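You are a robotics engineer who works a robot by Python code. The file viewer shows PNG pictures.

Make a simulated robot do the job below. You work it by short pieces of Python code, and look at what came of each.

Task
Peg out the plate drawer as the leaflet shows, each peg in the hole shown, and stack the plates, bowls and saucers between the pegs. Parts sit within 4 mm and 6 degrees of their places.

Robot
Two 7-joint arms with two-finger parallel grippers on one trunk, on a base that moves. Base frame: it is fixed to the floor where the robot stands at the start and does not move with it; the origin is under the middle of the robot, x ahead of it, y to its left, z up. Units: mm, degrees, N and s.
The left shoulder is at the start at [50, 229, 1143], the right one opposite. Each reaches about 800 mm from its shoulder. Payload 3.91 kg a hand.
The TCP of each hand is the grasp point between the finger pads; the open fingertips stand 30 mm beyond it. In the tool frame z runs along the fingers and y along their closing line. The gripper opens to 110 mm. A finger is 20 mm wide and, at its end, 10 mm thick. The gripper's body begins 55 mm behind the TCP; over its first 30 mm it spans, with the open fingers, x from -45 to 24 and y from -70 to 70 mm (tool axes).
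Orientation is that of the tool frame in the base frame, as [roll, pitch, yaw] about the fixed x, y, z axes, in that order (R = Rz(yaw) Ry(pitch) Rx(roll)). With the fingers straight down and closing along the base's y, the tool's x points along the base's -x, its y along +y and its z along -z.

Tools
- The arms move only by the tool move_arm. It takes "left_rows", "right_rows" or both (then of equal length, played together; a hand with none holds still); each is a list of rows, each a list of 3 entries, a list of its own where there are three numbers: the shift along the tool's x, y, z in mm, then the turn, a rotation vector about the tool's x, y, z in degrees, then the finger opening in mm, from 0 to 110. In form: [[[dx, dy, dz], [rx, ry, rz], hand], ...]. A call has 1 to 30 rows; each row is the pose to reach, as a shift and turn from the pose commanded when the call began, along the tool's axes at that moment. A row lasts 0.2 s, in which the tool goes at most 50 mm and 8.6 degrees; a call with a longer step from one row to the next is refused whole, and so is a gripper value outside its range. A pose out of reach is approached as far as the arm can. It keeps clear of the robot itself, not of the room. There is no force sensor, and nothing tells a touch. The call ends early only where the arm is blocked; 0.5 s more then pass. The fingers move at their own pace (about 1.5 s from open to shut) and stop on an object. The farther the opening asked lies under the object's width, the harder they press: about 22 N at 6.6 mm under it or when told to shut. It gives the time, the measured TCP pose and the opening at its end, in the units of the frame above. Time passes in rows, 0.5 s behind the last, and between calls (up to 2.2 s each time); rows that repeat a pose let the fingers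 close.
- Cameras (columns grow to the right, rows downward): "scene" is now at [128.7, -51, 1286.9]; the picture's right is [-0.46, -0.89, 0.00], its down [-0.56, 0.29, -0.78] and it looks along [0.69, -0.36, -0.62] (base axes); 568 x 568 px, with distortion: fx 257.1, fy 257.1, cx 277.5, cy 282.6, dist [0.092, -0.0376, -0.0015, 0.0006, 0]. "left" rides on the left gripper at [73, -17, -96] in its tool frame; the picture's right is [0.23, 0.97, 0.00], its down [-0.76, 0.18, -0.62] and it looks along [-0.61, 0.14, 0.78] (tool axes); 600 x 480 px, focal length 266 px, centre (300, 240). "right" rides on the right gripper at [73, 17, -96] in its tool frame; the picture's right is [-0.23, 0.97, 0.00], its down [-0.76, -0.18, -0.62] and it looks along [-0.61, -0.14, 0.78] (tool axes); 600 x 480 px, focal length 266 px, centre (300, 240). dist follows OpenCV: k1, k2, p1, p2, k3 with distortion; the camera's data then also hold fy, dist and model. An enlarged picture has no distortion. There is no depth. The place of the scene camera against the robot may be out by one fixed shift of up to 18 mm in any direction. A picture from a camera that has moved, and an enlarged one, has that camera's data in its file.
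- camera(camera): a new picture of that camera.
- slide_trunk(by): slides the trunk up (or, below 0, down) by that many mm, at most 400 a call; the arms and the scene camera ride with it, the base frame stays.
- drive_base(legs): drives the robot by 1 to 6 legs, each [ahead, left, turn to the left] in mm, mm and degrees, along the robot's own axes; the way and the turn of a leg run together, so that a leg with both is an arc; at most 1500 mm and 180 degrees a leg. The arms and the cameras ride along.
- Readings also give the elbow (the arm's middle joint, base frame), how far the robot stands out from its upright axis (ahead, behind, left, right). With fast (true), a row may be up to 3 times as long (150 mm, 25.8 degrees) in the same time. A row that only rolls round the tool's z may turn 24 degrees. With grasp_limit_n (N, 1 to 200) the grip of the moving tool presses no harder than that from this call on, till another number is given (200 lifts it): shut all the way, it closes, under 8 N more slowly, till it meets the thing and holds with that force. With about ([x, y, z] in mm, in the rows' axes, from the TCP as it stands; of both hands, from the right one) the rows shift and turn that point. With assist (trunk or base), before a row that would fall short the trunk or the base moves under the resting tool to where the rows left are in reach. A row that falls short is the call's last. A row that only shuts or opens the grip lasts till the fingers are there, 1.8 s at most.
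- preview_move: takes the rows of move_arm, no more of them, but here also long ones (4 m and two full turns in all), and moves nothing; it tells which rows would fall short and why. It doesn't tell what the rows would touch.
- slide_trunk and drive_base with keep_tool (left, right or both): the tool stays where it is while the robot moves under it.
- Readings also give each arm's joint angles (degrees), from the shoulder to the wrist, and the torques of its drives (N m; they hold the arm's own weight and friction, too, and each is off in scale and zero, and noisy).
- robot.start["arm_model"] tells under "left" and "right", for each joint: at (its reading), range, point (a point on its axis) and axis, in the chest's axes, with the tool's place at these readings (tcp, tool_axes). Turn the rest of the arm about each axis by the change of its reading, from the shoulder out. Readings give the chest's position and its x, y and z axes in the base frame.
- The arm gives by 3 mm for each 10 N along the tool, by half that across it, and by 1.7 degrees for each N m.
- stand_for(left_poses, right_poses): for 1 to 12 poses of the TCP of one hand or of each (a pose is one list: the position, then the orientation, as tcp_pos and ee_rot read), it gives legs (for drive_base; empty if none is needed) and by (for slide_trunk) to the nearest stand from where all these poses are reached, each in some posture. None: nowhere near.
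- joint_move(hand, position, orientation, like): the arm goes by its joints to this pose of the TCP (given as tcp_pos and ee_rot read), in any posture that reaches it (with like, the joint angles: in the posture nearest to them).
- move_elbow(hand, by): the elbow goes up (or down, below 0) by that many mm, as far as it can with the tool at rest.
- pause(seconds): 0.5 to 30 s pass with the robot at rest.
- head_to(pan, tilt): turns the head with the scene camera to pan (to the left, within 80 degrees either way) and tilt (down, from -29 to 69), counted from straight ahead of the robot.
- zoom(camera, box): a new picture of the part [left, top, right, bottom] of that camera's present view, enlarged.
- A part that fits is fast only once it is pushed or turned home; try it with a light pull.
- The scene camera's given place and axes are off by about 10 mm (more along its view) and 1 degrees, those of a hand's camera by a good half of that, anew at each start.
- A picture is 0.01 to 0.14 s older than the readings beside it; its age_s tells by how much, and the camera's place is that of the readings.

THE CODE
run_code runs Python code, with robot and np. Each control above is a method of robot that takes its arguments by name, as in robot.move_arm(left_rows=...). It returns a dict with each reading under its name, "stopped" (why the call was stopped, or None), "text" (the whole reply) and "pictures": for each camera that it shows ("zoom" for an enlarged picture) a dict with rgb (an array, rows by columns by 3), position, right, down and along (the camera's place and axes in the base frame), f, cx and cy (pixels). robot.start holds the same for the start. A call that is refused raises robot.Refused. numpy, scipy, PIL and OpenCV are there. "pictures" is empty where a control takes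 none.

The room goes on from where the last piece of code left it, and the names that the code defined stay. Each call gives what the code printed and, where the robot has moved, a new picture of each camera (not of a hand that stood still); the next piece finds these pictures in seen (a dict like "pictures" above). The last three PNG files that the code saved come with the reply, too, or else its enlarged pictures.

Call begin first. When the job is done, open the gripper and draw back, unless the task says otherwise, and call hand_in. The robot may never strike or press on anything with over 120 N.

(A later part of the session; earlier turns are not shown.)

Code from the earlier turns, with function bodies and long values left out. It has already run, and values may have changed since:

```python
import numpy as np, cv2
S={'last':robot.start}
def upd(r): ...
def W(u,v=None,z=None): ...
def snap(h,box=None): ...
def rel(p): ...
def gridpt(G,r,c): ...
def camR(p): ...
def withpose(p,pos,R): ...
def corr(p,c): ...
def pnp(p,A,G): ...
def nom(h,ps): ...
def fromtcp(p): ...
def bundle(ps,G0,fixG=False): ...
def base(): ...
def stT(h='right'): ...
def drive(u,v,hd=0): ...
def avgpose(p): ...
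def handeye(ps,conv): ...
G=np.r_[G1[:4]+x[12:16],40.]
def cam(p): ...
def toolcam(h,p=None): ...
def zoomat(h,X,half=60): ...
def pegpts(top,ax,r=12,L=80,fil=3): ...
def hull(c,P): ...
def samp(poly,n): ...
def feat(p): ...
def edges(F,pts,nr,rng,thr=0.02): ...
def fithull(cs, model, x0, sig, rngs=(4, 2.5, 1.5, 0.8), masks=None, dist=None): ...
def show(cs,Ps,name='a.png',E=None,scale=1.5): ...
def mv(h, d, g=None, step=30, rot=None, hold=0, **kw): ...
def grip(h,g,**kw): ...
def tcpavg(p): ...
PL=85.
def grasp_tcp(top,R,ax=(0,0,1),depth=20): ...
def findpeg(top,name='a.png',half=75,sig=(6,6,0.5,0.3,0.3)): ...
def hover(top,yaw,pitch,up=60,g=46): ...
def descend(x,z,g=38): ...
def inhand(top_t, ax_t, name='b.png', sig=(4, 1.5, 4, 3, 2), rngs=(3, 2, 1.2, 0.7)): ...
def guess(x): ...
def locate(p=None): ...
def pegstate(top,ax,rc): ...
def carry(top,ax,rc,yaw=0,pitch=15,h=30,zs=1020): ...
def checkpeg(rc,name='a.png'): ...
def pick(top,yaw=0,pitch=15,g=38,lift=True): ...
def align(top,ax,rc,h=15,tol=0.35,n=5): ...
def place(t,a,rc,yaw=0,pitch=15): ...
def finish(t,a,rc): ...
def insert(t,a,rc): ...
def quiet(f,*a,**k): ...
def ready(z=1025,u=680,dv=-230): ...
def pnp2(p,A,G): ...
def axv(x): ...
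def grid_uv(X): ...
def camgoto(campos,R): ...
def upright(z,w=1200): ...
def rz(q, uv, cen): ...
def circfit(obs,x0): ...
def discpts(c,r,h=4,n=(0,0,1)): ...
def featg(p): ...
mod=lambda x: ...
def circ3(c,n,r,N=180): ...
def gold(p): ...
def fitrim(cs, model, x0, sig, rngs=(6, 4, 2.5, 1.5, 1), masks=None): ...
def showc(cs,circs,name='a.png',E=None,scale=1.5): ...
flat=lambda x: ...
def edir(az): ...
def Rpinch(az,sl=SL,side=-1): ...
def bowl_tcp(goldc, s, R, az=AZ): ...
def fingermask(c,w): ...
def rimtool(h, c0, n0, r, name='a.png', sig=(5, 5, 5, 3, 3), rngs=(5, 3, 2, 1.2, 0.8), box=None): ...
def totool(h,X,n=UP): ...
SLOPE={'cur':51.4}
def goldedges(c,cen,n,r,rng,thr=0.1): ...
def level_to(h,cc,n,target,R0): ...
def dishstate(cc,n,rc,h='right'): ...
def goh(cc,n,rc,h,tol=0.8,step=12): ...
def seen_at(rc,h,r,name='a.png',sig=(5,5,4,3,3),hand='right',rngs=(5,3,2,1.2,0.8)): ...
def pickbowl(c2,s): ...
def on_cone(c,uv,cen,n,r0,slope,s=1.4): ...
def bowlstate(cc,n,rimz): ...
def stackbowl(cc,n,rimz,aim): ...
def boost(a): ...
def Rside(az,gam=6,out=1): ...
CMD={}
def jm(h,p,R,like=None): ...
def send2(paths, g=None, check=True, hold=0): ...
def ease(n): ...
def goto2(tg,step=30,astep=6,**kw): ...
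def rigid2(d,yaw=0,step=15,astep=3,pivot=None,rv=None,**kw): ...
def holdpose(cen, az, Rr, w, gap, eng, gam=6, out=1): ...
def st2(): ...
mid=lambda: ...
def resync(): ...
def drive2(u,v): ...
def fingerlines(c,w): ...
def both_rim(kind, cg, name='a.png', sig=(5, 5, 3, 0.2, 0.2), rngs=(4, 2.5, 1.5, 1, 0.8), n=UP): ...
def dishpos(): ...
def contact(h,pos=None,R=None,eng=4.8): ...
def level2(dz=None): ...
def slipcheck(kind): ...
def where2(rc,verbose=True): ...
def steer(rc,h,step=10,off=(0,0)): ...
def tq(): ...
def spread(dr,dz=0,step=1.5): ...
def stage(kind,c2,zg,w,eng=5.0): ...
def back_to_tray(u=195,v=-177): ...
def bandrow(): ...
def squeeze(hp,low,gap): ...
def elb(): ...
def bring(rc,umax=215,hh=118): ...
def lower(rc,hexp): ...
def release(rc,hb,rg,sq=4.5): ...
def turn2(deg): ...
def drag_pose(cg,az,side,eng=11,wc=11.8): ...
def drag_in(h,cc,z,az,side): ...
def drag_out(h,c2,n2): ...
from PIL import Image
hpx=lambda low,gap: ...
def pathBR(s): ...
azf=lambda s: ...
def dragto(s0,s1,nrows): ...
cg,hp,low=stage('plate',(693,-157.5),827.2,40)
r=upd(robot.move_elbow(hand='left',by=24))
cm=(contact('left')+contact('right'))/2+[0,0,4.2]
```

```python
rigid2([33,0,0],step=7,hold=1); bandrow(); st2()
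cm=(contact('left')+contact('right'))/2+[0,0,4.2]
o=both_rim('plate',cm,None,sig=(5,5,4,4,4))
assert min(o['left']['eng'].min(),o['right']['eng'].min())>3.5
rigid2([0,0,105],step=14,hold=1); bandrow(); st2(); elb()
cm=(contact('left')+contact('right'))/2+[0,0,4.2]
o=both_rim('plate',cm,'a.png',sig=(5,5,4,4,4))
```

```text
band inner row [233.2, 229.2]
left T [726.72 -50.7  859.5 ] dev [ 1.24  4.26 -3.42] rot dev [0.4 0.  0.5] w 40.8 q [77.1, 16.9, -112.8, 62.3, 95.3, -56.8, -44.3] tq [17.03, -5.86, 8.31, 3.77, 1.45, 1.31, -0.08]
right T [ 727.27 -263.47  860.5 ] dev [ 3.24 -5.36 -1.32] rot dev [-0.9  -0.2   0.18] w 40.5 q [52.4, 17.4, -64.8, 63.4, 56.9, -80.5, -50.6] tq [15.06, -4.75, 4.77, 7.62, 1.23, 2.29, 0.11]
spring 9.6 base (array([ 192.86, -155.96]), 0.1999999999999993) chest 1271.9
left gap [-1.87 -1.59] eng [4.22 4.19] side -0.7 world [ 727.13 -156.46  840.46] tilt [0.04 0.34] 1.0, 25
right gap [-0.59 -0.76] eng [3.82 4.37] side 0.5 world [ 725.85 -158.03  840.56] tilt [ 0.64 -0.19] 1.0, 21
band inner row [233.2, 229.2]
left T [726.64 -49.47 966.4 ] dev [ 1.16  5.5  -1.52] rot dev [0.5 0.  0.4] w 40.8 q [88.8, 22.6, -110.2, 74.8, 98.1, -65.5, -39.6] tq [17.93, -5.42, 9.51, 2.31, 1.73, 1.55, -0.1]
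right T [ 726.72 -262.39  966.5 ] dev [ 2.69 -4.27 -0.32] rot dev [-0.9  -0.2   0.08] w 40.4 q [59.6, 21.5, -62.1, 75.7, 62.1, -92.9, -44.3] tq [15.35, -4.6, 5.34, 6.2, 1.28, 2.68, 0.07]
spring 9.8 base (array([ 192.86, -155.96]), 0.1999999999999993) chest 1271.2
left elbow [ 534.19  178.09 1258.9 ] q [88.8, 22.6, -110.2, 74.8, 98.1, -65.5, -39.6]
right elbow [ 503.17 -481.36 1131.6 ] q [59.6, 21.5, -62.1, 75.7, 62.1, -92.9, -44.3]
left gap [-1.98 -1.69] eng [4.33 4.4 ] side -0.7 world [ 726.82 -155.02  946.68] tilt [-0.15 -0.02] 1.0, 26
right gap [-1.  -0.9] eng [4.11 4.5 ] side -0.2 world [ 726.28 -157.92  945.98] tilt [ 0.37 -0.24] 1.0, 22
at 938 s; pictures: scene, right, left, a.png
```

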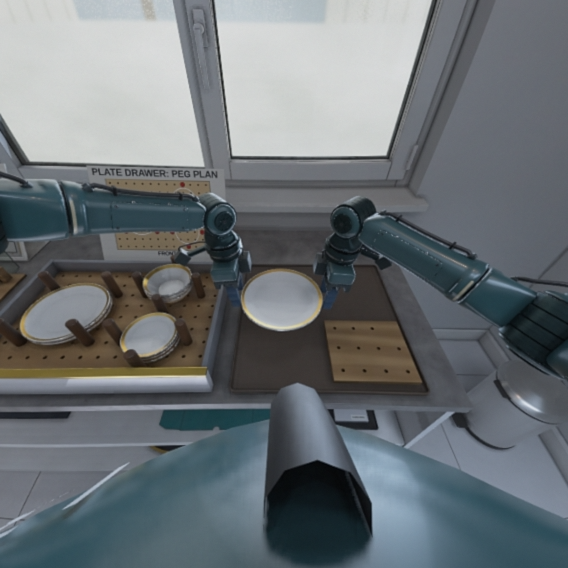

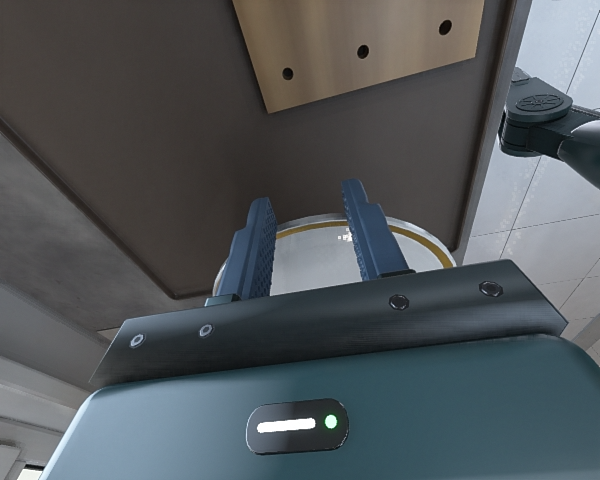

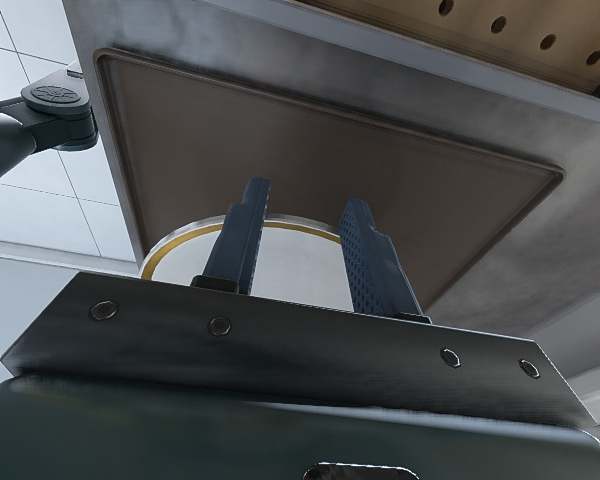

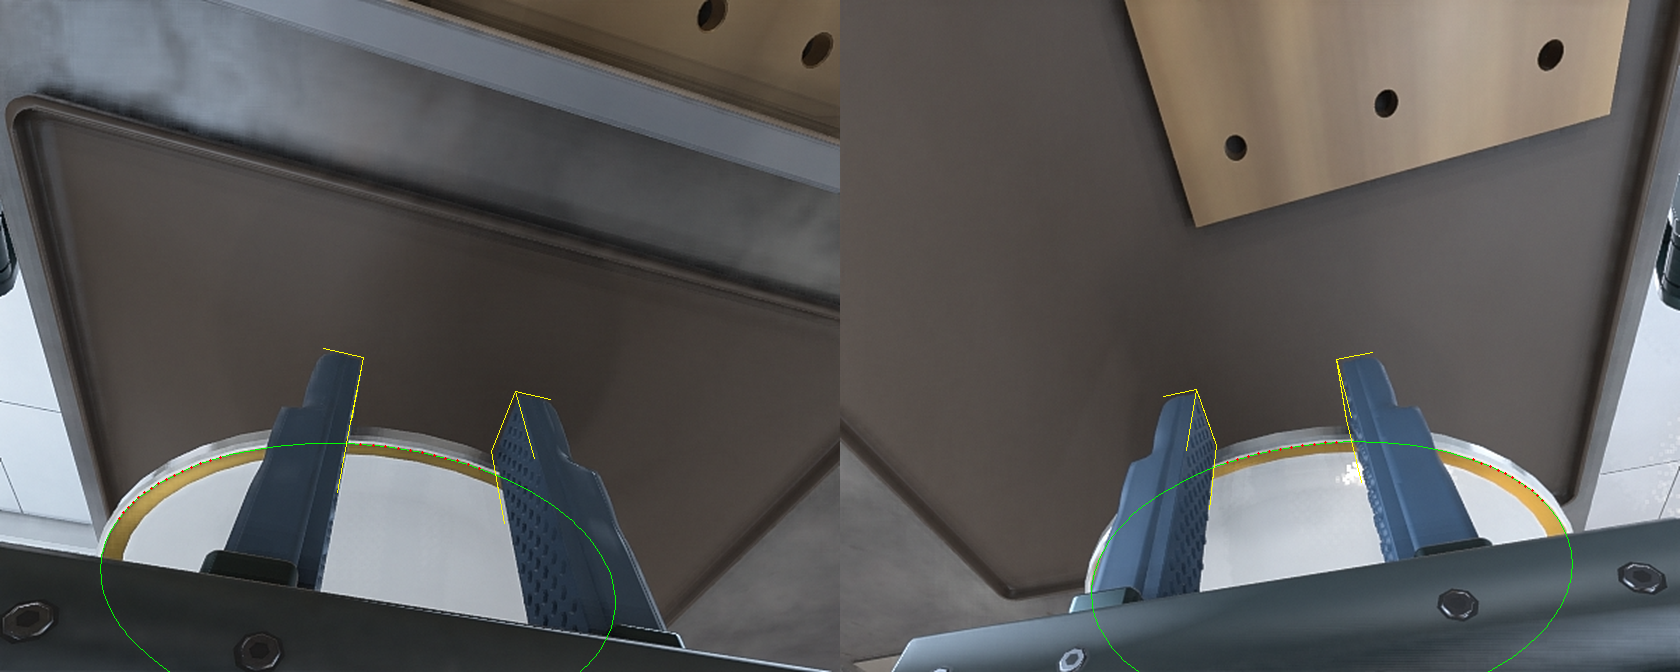

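```python
bring((4,3)); bandrow()
cm=(contact('left')+contact('right'))/2+[0,0,4.2]
o=both_rim('plate',cm,'a.png',sig=(5,5,4,4,4))
```

```text
band inner row [233.2, 229.2]
centre off [-2.38  6.12] grip height 122.4 L-R 1.8 span 188.3 [(0.12, 14), (0.12, 27)]
centre off [-0.1   0.15] grip height 117.7 L-R -0.6 span 188.3 [(0.1, 14), (0.12, 24)]
left T [752.88 508.2  960.3 ] dev [ 0.64  5.75 -2.36] rot dev [0.5 0.1 0.1] w 40.8 q [87.8, 21.2, -109.9, 73.0, 98.0, -65.4, -40.0] tq [17.76, -5.67, 9.51, 2.54, 1.49, 1.68, 0.03]
right T [750.15 295.55 962.8 ] dev [-0.94 -3.75 -0.57] rot dev [-0.9 -0.2 -0.3] w 40.4 q [59.3, 22.0, -61.9, 75.1, 62.1, -92.4, -45.2] tq [14.52, -3.73, 5.22, 7.11, 1.25, 2.49, 0.14]
spring 9.5 base (array([216.91, 410.03]), 0.1999999999999993) chest 1271.1
left elbow [ 559.46  733.47 1252.6 ] q [87.8, 21.2, -109.9, 73.0, 98.0, -65.4, -40.0]
right elbow [ 524.86   82.11 1131.6 ] q [59.3, 22.0, -61.9, 75.1, 62.1, -92.4, -45.2]
band inner row [233.3, 229.1]
left gap [-1.81 -1.44] eng [4.11 4.13] side -0.9 world [751.53 402.34 942.45] tilt [0.07 0.81] 1.0, 26
right gap [-0.61 -0.73] eng [3.68 4.34] side 0.4 world [750.38 401.03 941.39] tilt [0.71 0.07] 1.0, 21
at 945 s; pictures: scene, right, left, a.png
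```

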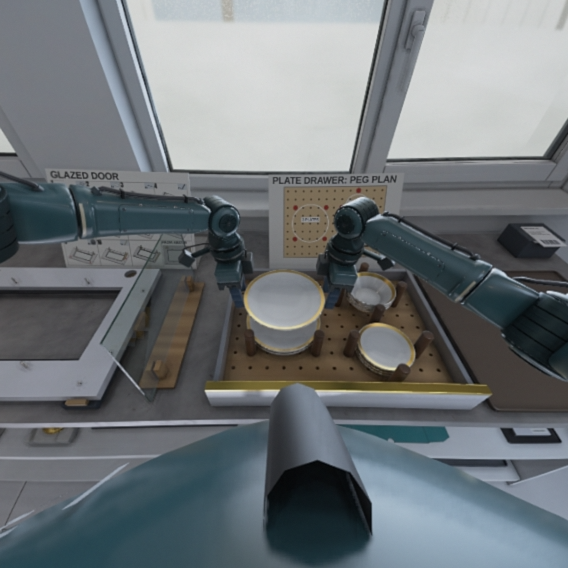

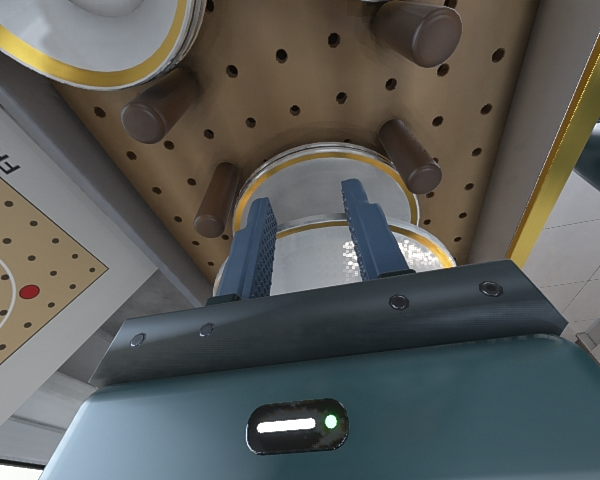

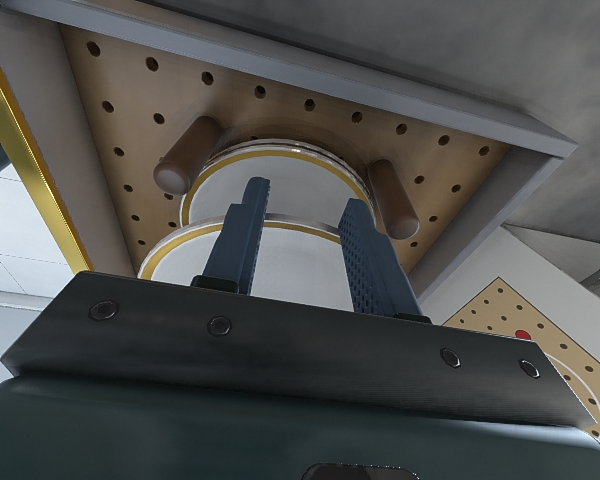

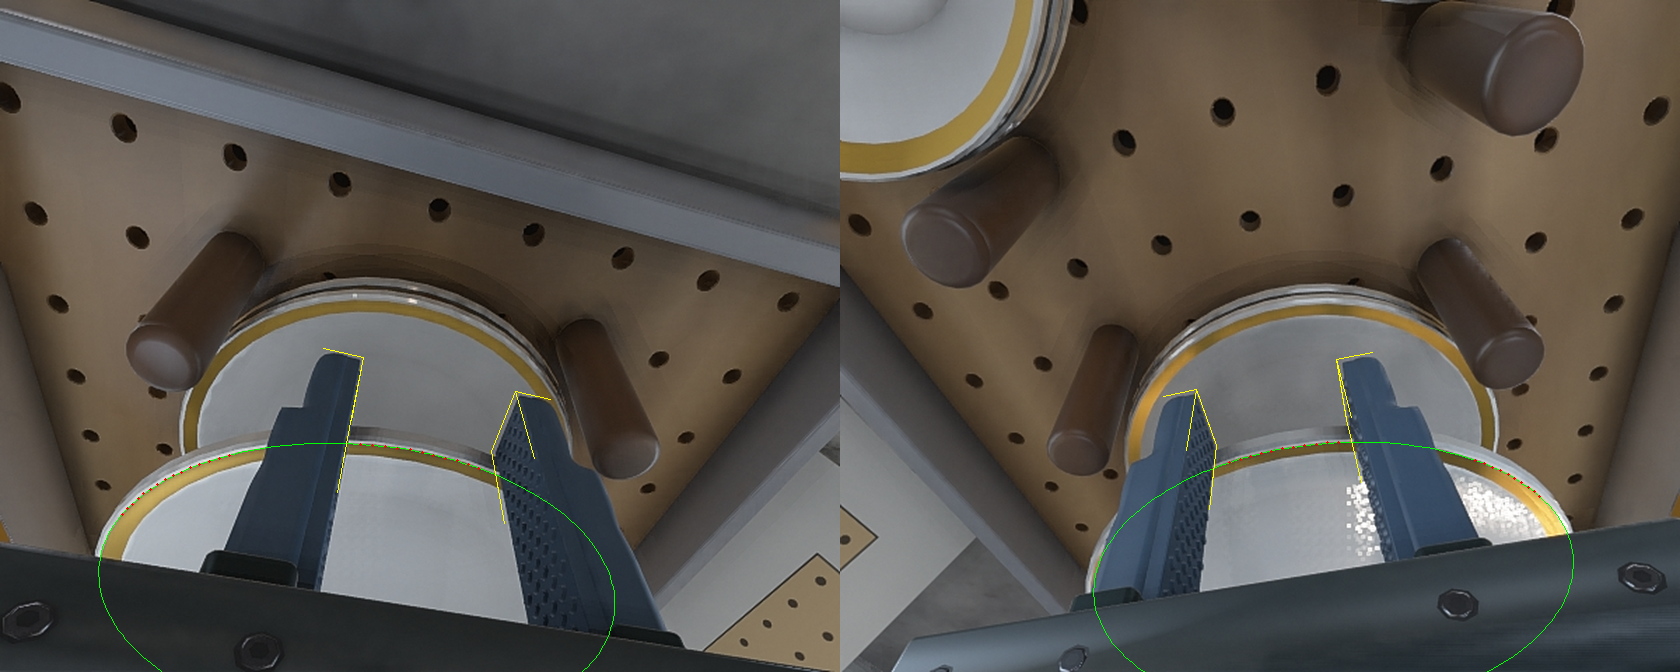

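```python
d=lower((4,3),41.8); print(d); st2(); elb(); bandrow()
```

```text
centre off [-0.09  0.16] grip height 117.7 L-R -0.6 span 188.3 [(0.11, 17), (0.12, 24)]
centre off [-0.18 -0.54] grip height 93.6 L-R -0.1 span 188.2 [(0.08, 14), (0.11, 22)]
centre off [0.36 0.47] grip height 59.9 L-R 0.9 span 188.1 [(0.1, 13), (0.13, 17)]
centre off [-0.38  0.11] grip height 49.6 L-R 0.2 span 188.2 [(0.11, 7), (0.12, 16)]
centre off [ 1.06 -0.24] grip height 45.5 L-R 0.5 span 188.2 [(0.07, 7), (0.11, 16)]
centre off [ 0.74 -0.01] grip height 44.1 L-R 0.3 span 188.1 [(0.09, 7), (0.12, 16)]
lag 0.1 [17.9, 14.7]
centre off [0.82 0.21] grip height 42.5 L-R 0.7 span 188.0 [(0.12, 7), (0.14, 16)]
lag -0.1 [17.4, 14.5]
centre off [0.83 0.14] grip height 42.3 L-R 0.7 span 188.0 [(0.16, 7), (0.13, 16)]
lag 1.3 [16.6, 14.0]
centre off [ 1.03 -0.13] grip height 42.1 L-R 1.1 span 188.0 [(0.14, 7), (0.14, 16)]
lag 2.6 [15.4, 13.3]
[ 1.03 -0.13 42.12]
left T [751.2 508.2 886.5] dev [-1.32  5.95  2.56] rot dev [ 0.5  -0.3   0.14] w 40.8 q [79.3, 17.4, -111.4, 64.3, 95.3, -59.3, -43.2] tq [15.39, -6.99, 7.97, 3.82, 1.54, 1.63, 0.0]
right T [750.49 295.45 885.6 ] dev [-0.89 -3.65  0.95] rot dev [-0.8  -0.3  -0.21] w 40.4 q [54.0, 19.1, -64.1, 66.3, 58.2, -83.1, -49.7] tq [13.32, -4.2, 4.3, 6.92, 1.21, 2.17, 0.03]
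spring 9.6 base (array([216.91, 410.03]), 0.1999999999999993) chest 1272.2
left elbow [ 560.48  714.5  1212.  ] q [79.3, 17.4, -111.4, 64.3, 95.3, -59.3, -43.2]
right elbow [ 512.06   96.54 1104.2 ] q [54.0, 19.1, -64.1, 66.3, 58.2, -83.1, -49.7]
band inner row [233.2, 229.2]
at 952 s; pictures: scene, right, left, 1976_zoom.png, 1977_zoom.png
```

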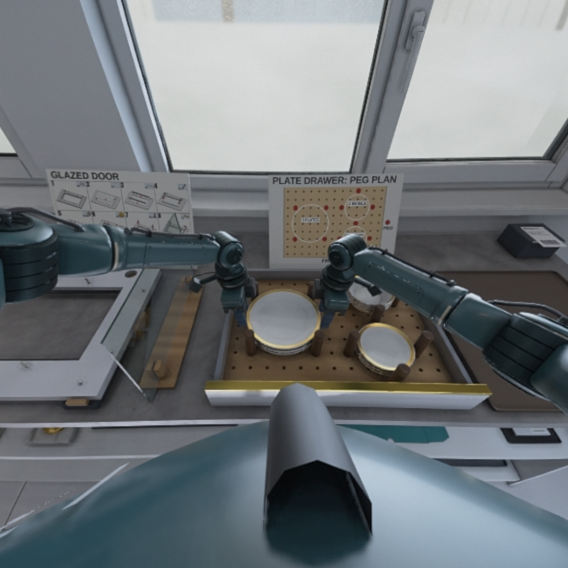

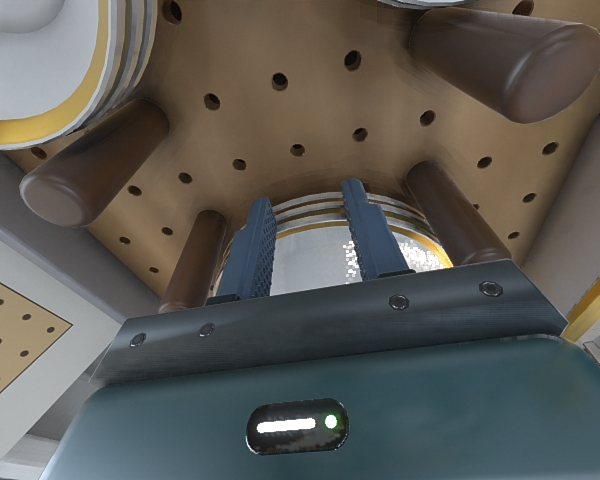

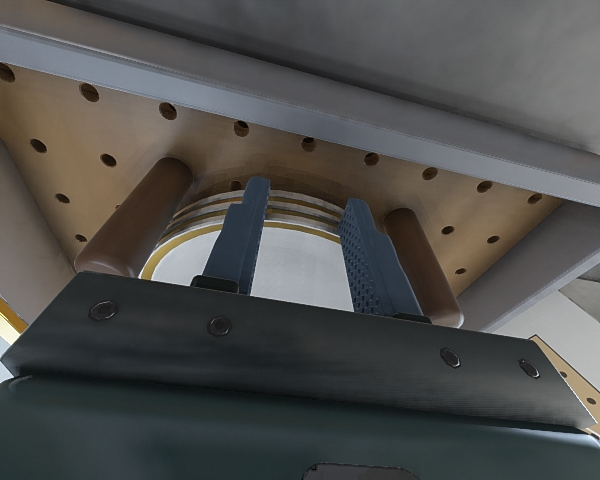

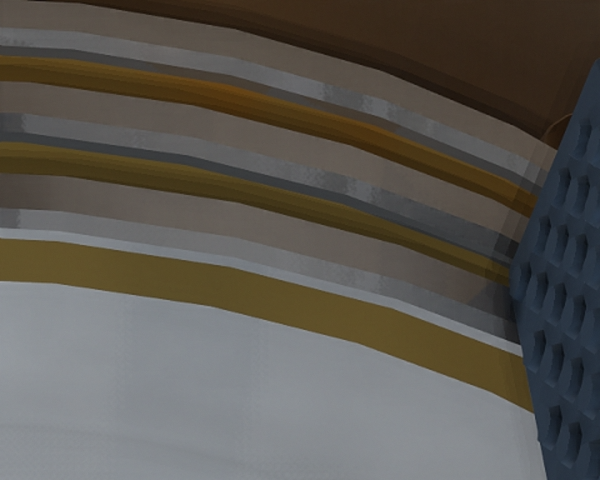

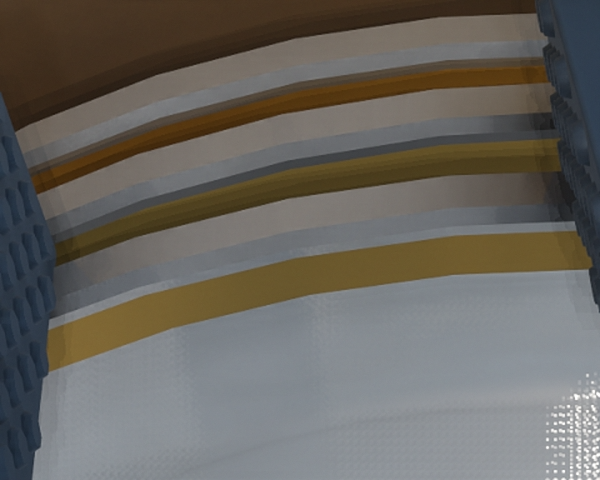

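```python
rigid2([0,0,1.0],step=1)
release((4,3),45,94.25,5); elb()
```

```text
left rim in tool [-97.59   0.54 132.59] [-0.115, -0.0, -0.993] (1.0, 98) | world [751.46 401.14 865.93] tilt [-0.08 -0.19]
DISH at (4, 3) off [ 0.28 -0.6 ] band height 45.1 tilt [-0.09 -0.13] pnp 0.07 21
right rim in tool [-97.56   0.51 131.63] [-0.111, -0.005, -0.994] (0.99, 87) | world [750.35 399.83 865.14] tilt [-0.06  0.24]
DISH at (4, 3) off [ 0.31 -0.93] band height 45.1 tilt [-0.06  0.33] pnp 0.11 26
left elbow [ 557.98  742.54 1265.7 ] q [89.9, 23.4, -108.5, 75.5, 99.0, -67.0, -40.2]
right elbow [ 526.82   71.51 1136.9 ] q [60.5, 23.3, -60.2, 77.2, 63.8, -94.5, -45.0]
at 957 s; pictures: scene, right, left, a.png, b.png
```

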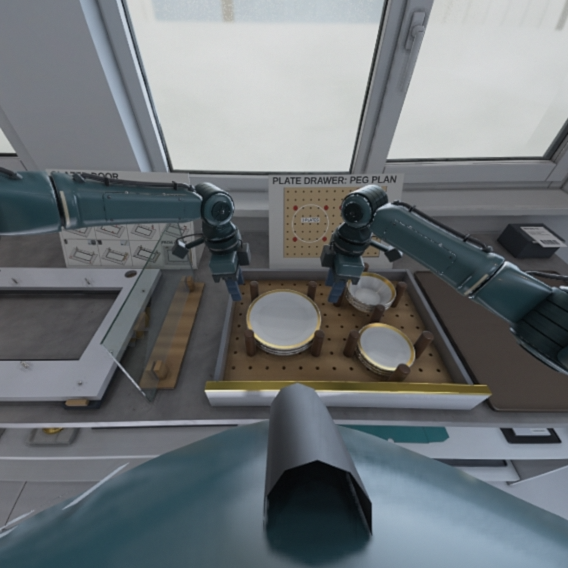

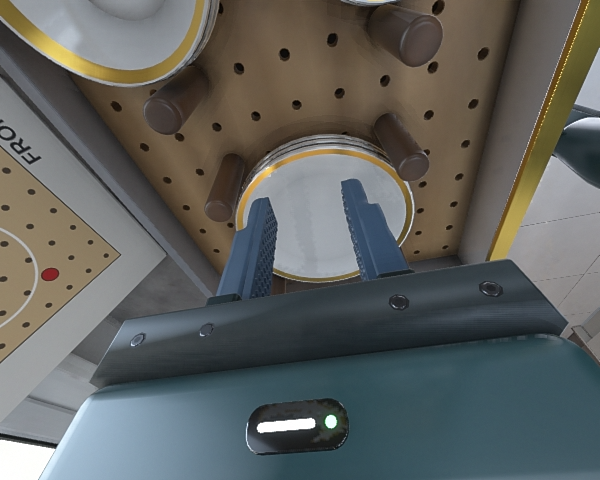

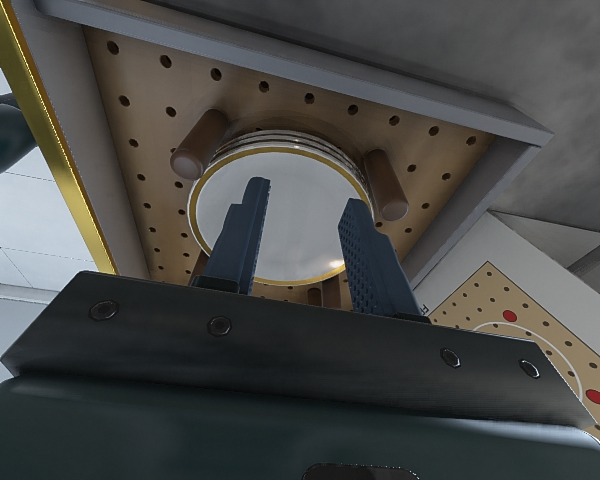

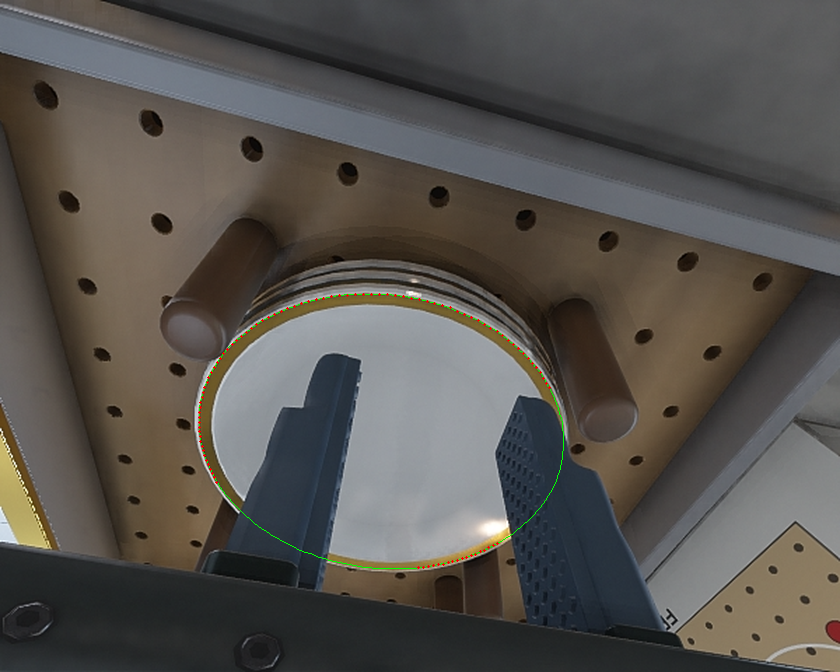

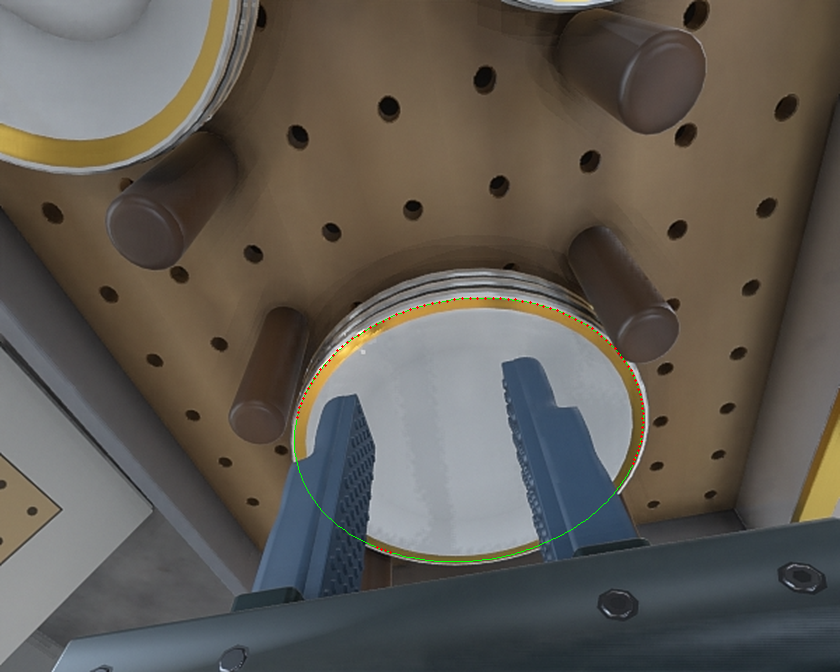

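```python
b,_=base()
rigid2([-60,0,70],step=25)
drive2(195,270)
b,_=base()
goto2({'left':(W(b[0]+400,b[1]+290,1120),Rside(90)),'right':(W(b[0]+400,b[1]-290,1100),Rside(-90))},g=90,step=25,hold=2); st2(); elb()
z1=zoomat('scene',W(750,280,850),100); z2=zoomat('scene',W(1020,270,960),75)
Image.fromarray(z1['rgb']).resize((1136,1136),Image.LANCZOS).save('a.png'); Image.fromarray(z2['rgb']).resize((1000,1000),Image.LANCZOS).save('b.png')
```

```text
left T [ 589.28  558.06 1119.3 ] dev [-2.34 -1.27 -0.7 ] rot dev [-0.5  -0.1   0.01] w 89.9 q [110.3, 68.8, -106.3, 115.8, 102.1, -84.6, -44.4] tq [10.03, -2.91, 5.89, -0.73, 0.12, -0.13, 0.02]
right T [ 591.46  -21.72 1096.8 ] dev [-0.17 -1.05 -3.2 ] rot dev [ 0.1  -0.4  -0.04] w 89.6 q [62.1, 66.3, -53.3, 116.1, 88.8, -99.7, -43.4] tq [8.89, 3.45, 4.68, 0.6, 0.03, 0.1, 0.01]
spring -0.1 base (array([191.66, 269.23]), -0.10000000000000142) chest 1268.7
left elbow [ 366.14  780.19 1308.  ] q [110.3, 68.8, -106.3, 115.8, 102.1, -84.6, -44.4]
right elbow [ 374.87 -233.8  1214.7 ] q [62.1, 66.3, -53.3, 116.1, 88.8, -99.7, -43.4]
at 963 s; pictures: scene, right, left, a.png, b.png
```

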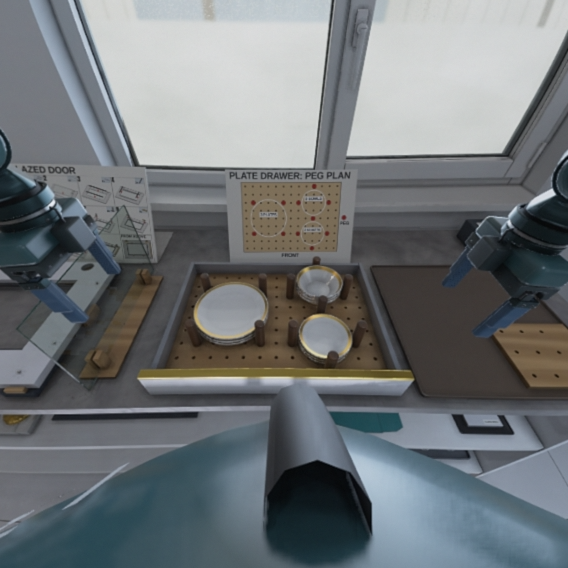

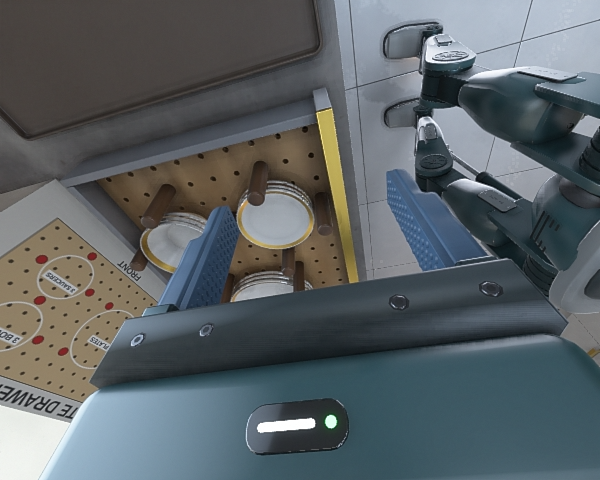

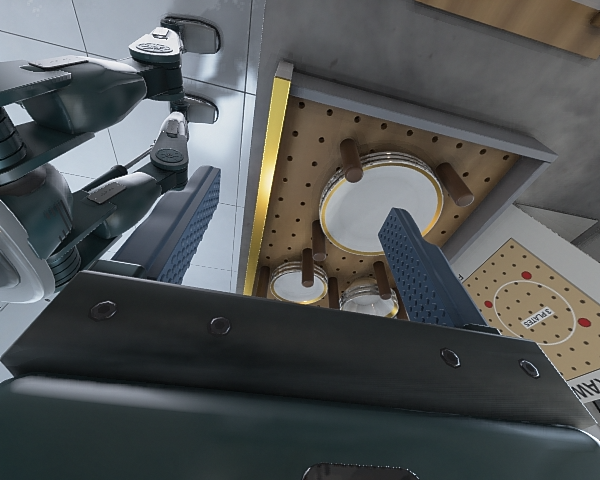

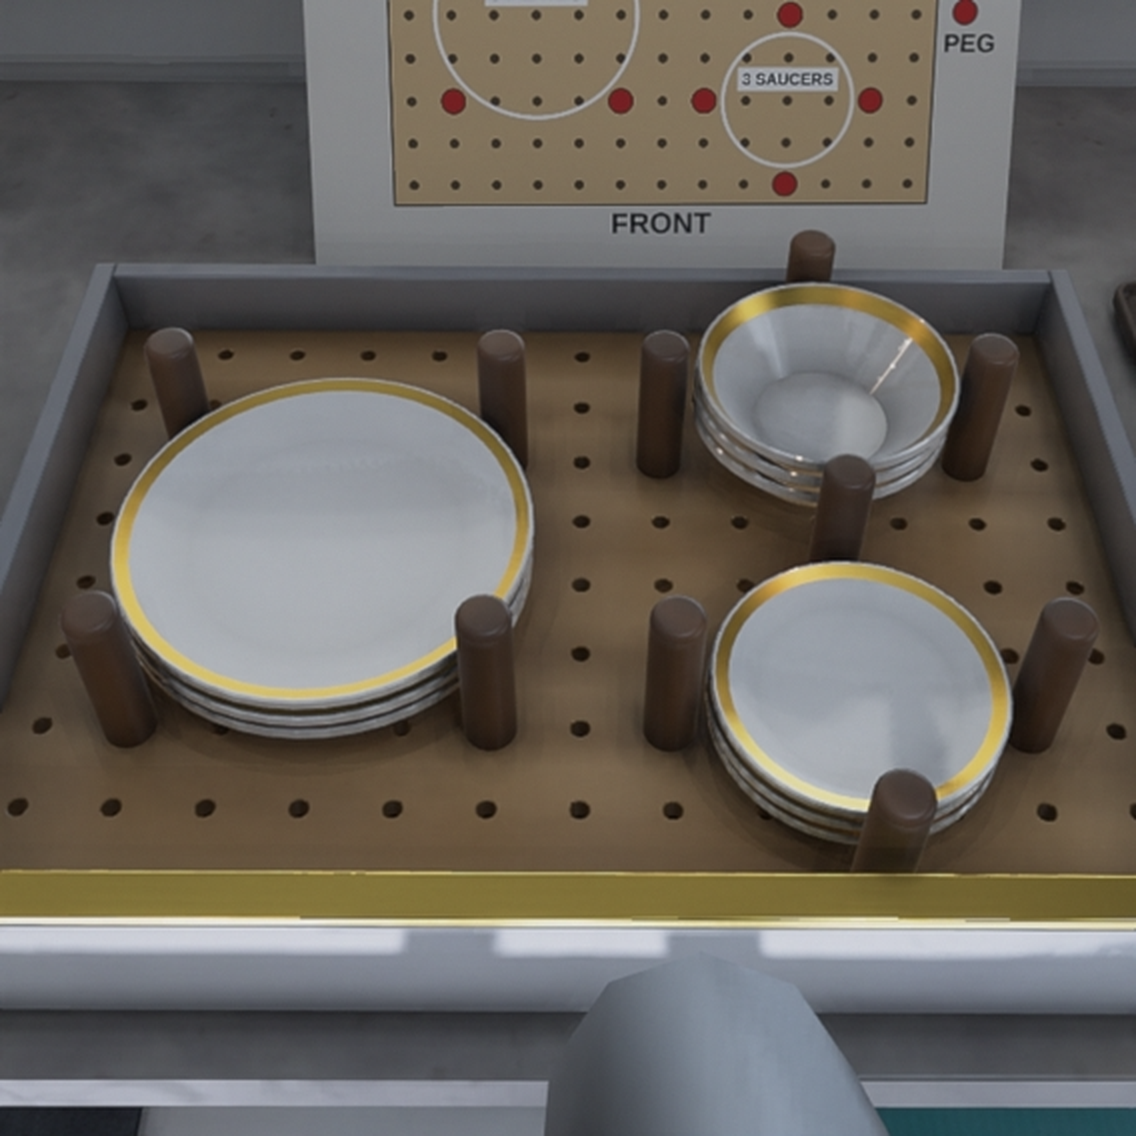

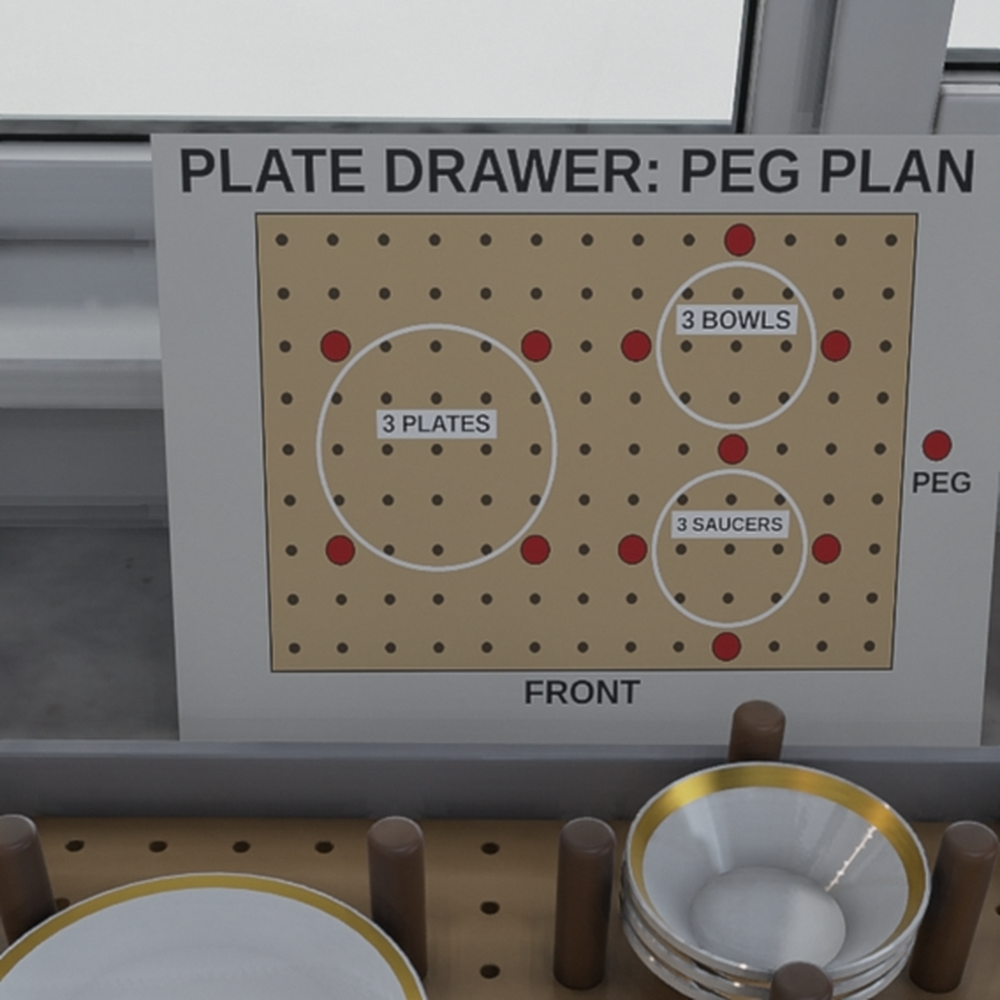

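```python
from PIL import ImageDraw
pts={(7,0):(18,806),(7,1):(111,807),(7,2):(205,807),(7,3):(299,808),(7,4):(392,808),(7,5):(486,809),(7,6):(579,809),(7,7):(673,810),(7,11):(1047,812),(0,1):(226,355),(0,2):(297,355),(0,3):(368,355),(0,4):(439,356),(0,6):(582,357),(3,6):(581,521),(3,7):(661,522),(3,8):(739,522),(3,10):(898,523),(3,11):(977,524),(3,12):(1056,524),(6,0):(42,725),(6,12):(1116,731),(1,12):(1023,410),(2,0):(123,459),(5,6):(580,653)}
s=1136/z1['rgb'].shape[1]
K=np.array([[z1['f']*s,0,(z1['cx']+.5)*s-.5],[0,z1['f']*s,(z1['cy']+.5)*s-.5],[0,0,1]])
X=np.array([gridpt(G,*k) for k in pts]); U=np.array(list(pts.values()),float)
ok,rv,tv=cv2.solvePnP(X,U,K,None,flags=cv2.SOLVEPNP_SQPNP); rv,tv=cv2.solvePnPRefineLM(X,U,K,None,rv,tv)
pr=lambda P:cv2.projectPoints(np.asarray(P,float),rv,tv,K,None)[0][:,0]
print('hole fit rms px',np.sqrt(((pr(X)-U)**2).sum(1).mean()))
im=Image.fromarray(z1['rgb']).resize((1136,1136),Image.LANCZOS); d=ImageDraw.Draw(im); th=np.linspace(0,2*np.pi,73); C=np.c_[np.cos(th),np.sin(th),0*th]
for rc in [(0,9),(2,1),(2,5),(2,7),(2,11),(4,9),(6,1),(6,5),(6,7),(6,11),(8,9)]:
    g=gridpt(G,*rc); P=np.vstack([g+12*C,g+12*C+[0,0,PL-3],g+9.5*C+[0,0,PL]]); H=cv2.convexHull(pr(P).astype(np.float32))[:,0]
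    d.line([tuple(a) for a in H]+[tuple(H[0])],fill=(0,255,0))
for rc,h,r in [((4,3),45,97),((6,9),41.6,64),((2,9),69.2,66)]:
    d.line([tuple(a) for a in pr(gridpt(G,*rc)+[0,0,h]+(r-2.75)*C)],fill=(255,0,0))
im.save('a.png')
SLOPE['cur']=21
```

```text
hole fit rms px 0.47802073037748116
at 963 s; pictures: a.png
```

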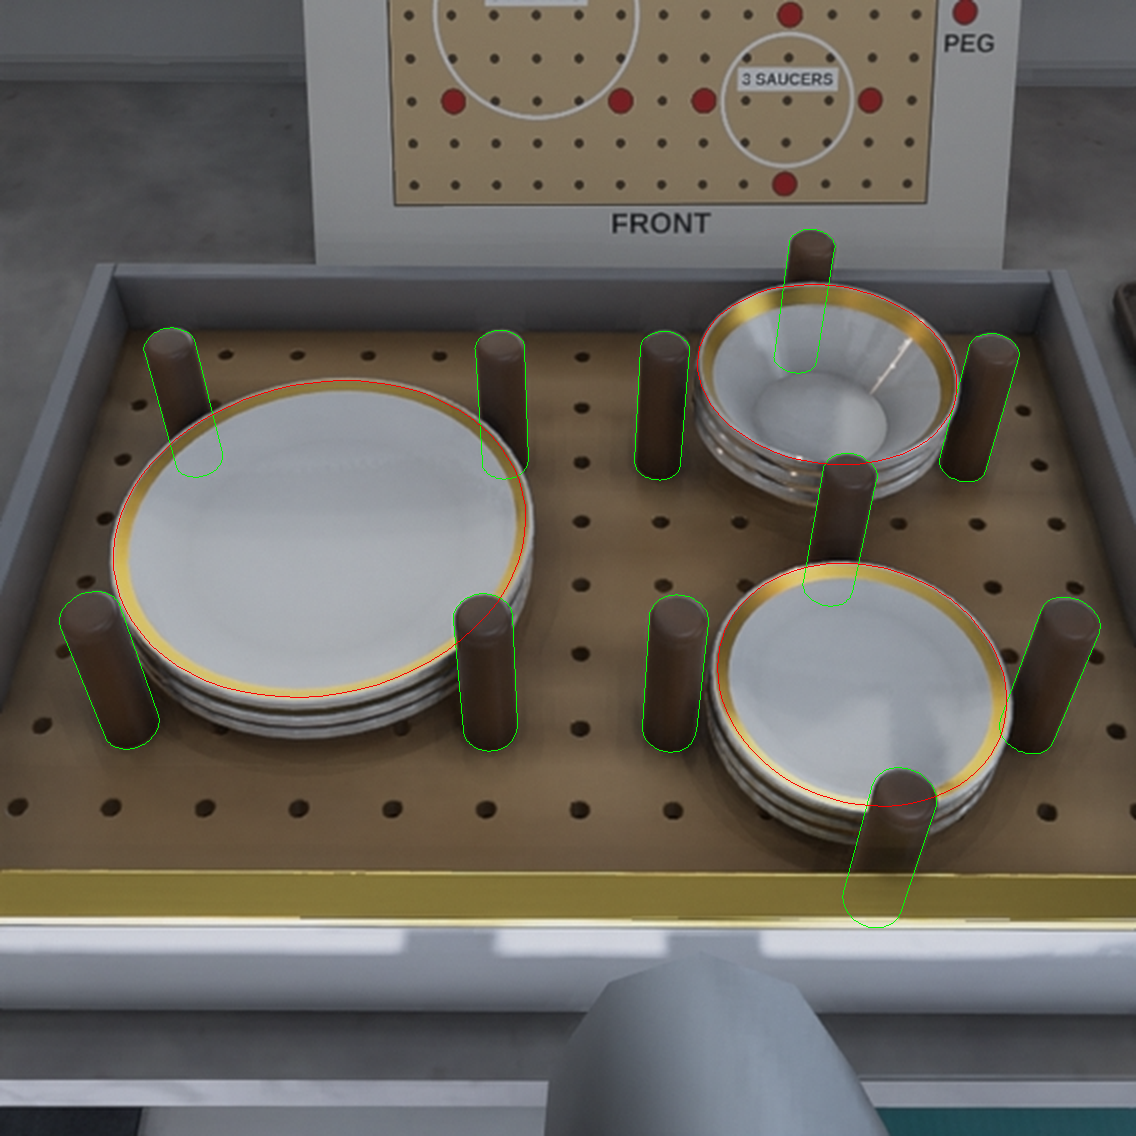

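```python
grip('left',110); grip('right',110)
drive2(80,250); upd(robot.pause(seconds=3)); st2()
p=snap('scene'); Image.fromarray(p['rgb']).resize((1136,1136),Image.LANCZOS).save('a.png')
z1=snap('scene',[60,110,560,400]); Image.fromarray(z1['rgb']).resize((1500,int(1500*z1['rgb'].shape[0]/z1['rgb'].shape[1])),Image.LANCZOS).save('b.png')
```

```text
left T [ 475.63  539.84 1118.7 ] dev [-0.83 -0.02 -1.3 ] rot dev [-0.5  -0.    0.07] w 110.3 q [110.2, 68.6, -106.3, 115.6, 102.2, -84.6, -44.4] tq [10.32, -2.79, 6.33, -0.5, 0.1, -0.11, -0.02]
right T [ 478.47  -40.05 1098.1 ] dev [ 0.7   0.09 -1.9 ] rot dev [ 0.1  -0.4  -0.07] w 109.6 q [62.1, 66.3, -53.3, 116.1, 88.8, -99.8, -43.4] tq [8.47, 4.05, 4.71, 0.68, 0.09, 0.18, -0.04]
spring -0.1 base (array([ 80.55, 249.92]), 0.3999999999999986) chest 1267.4
at 969 s; pictures: scene, right, left, a.png, b.png
```

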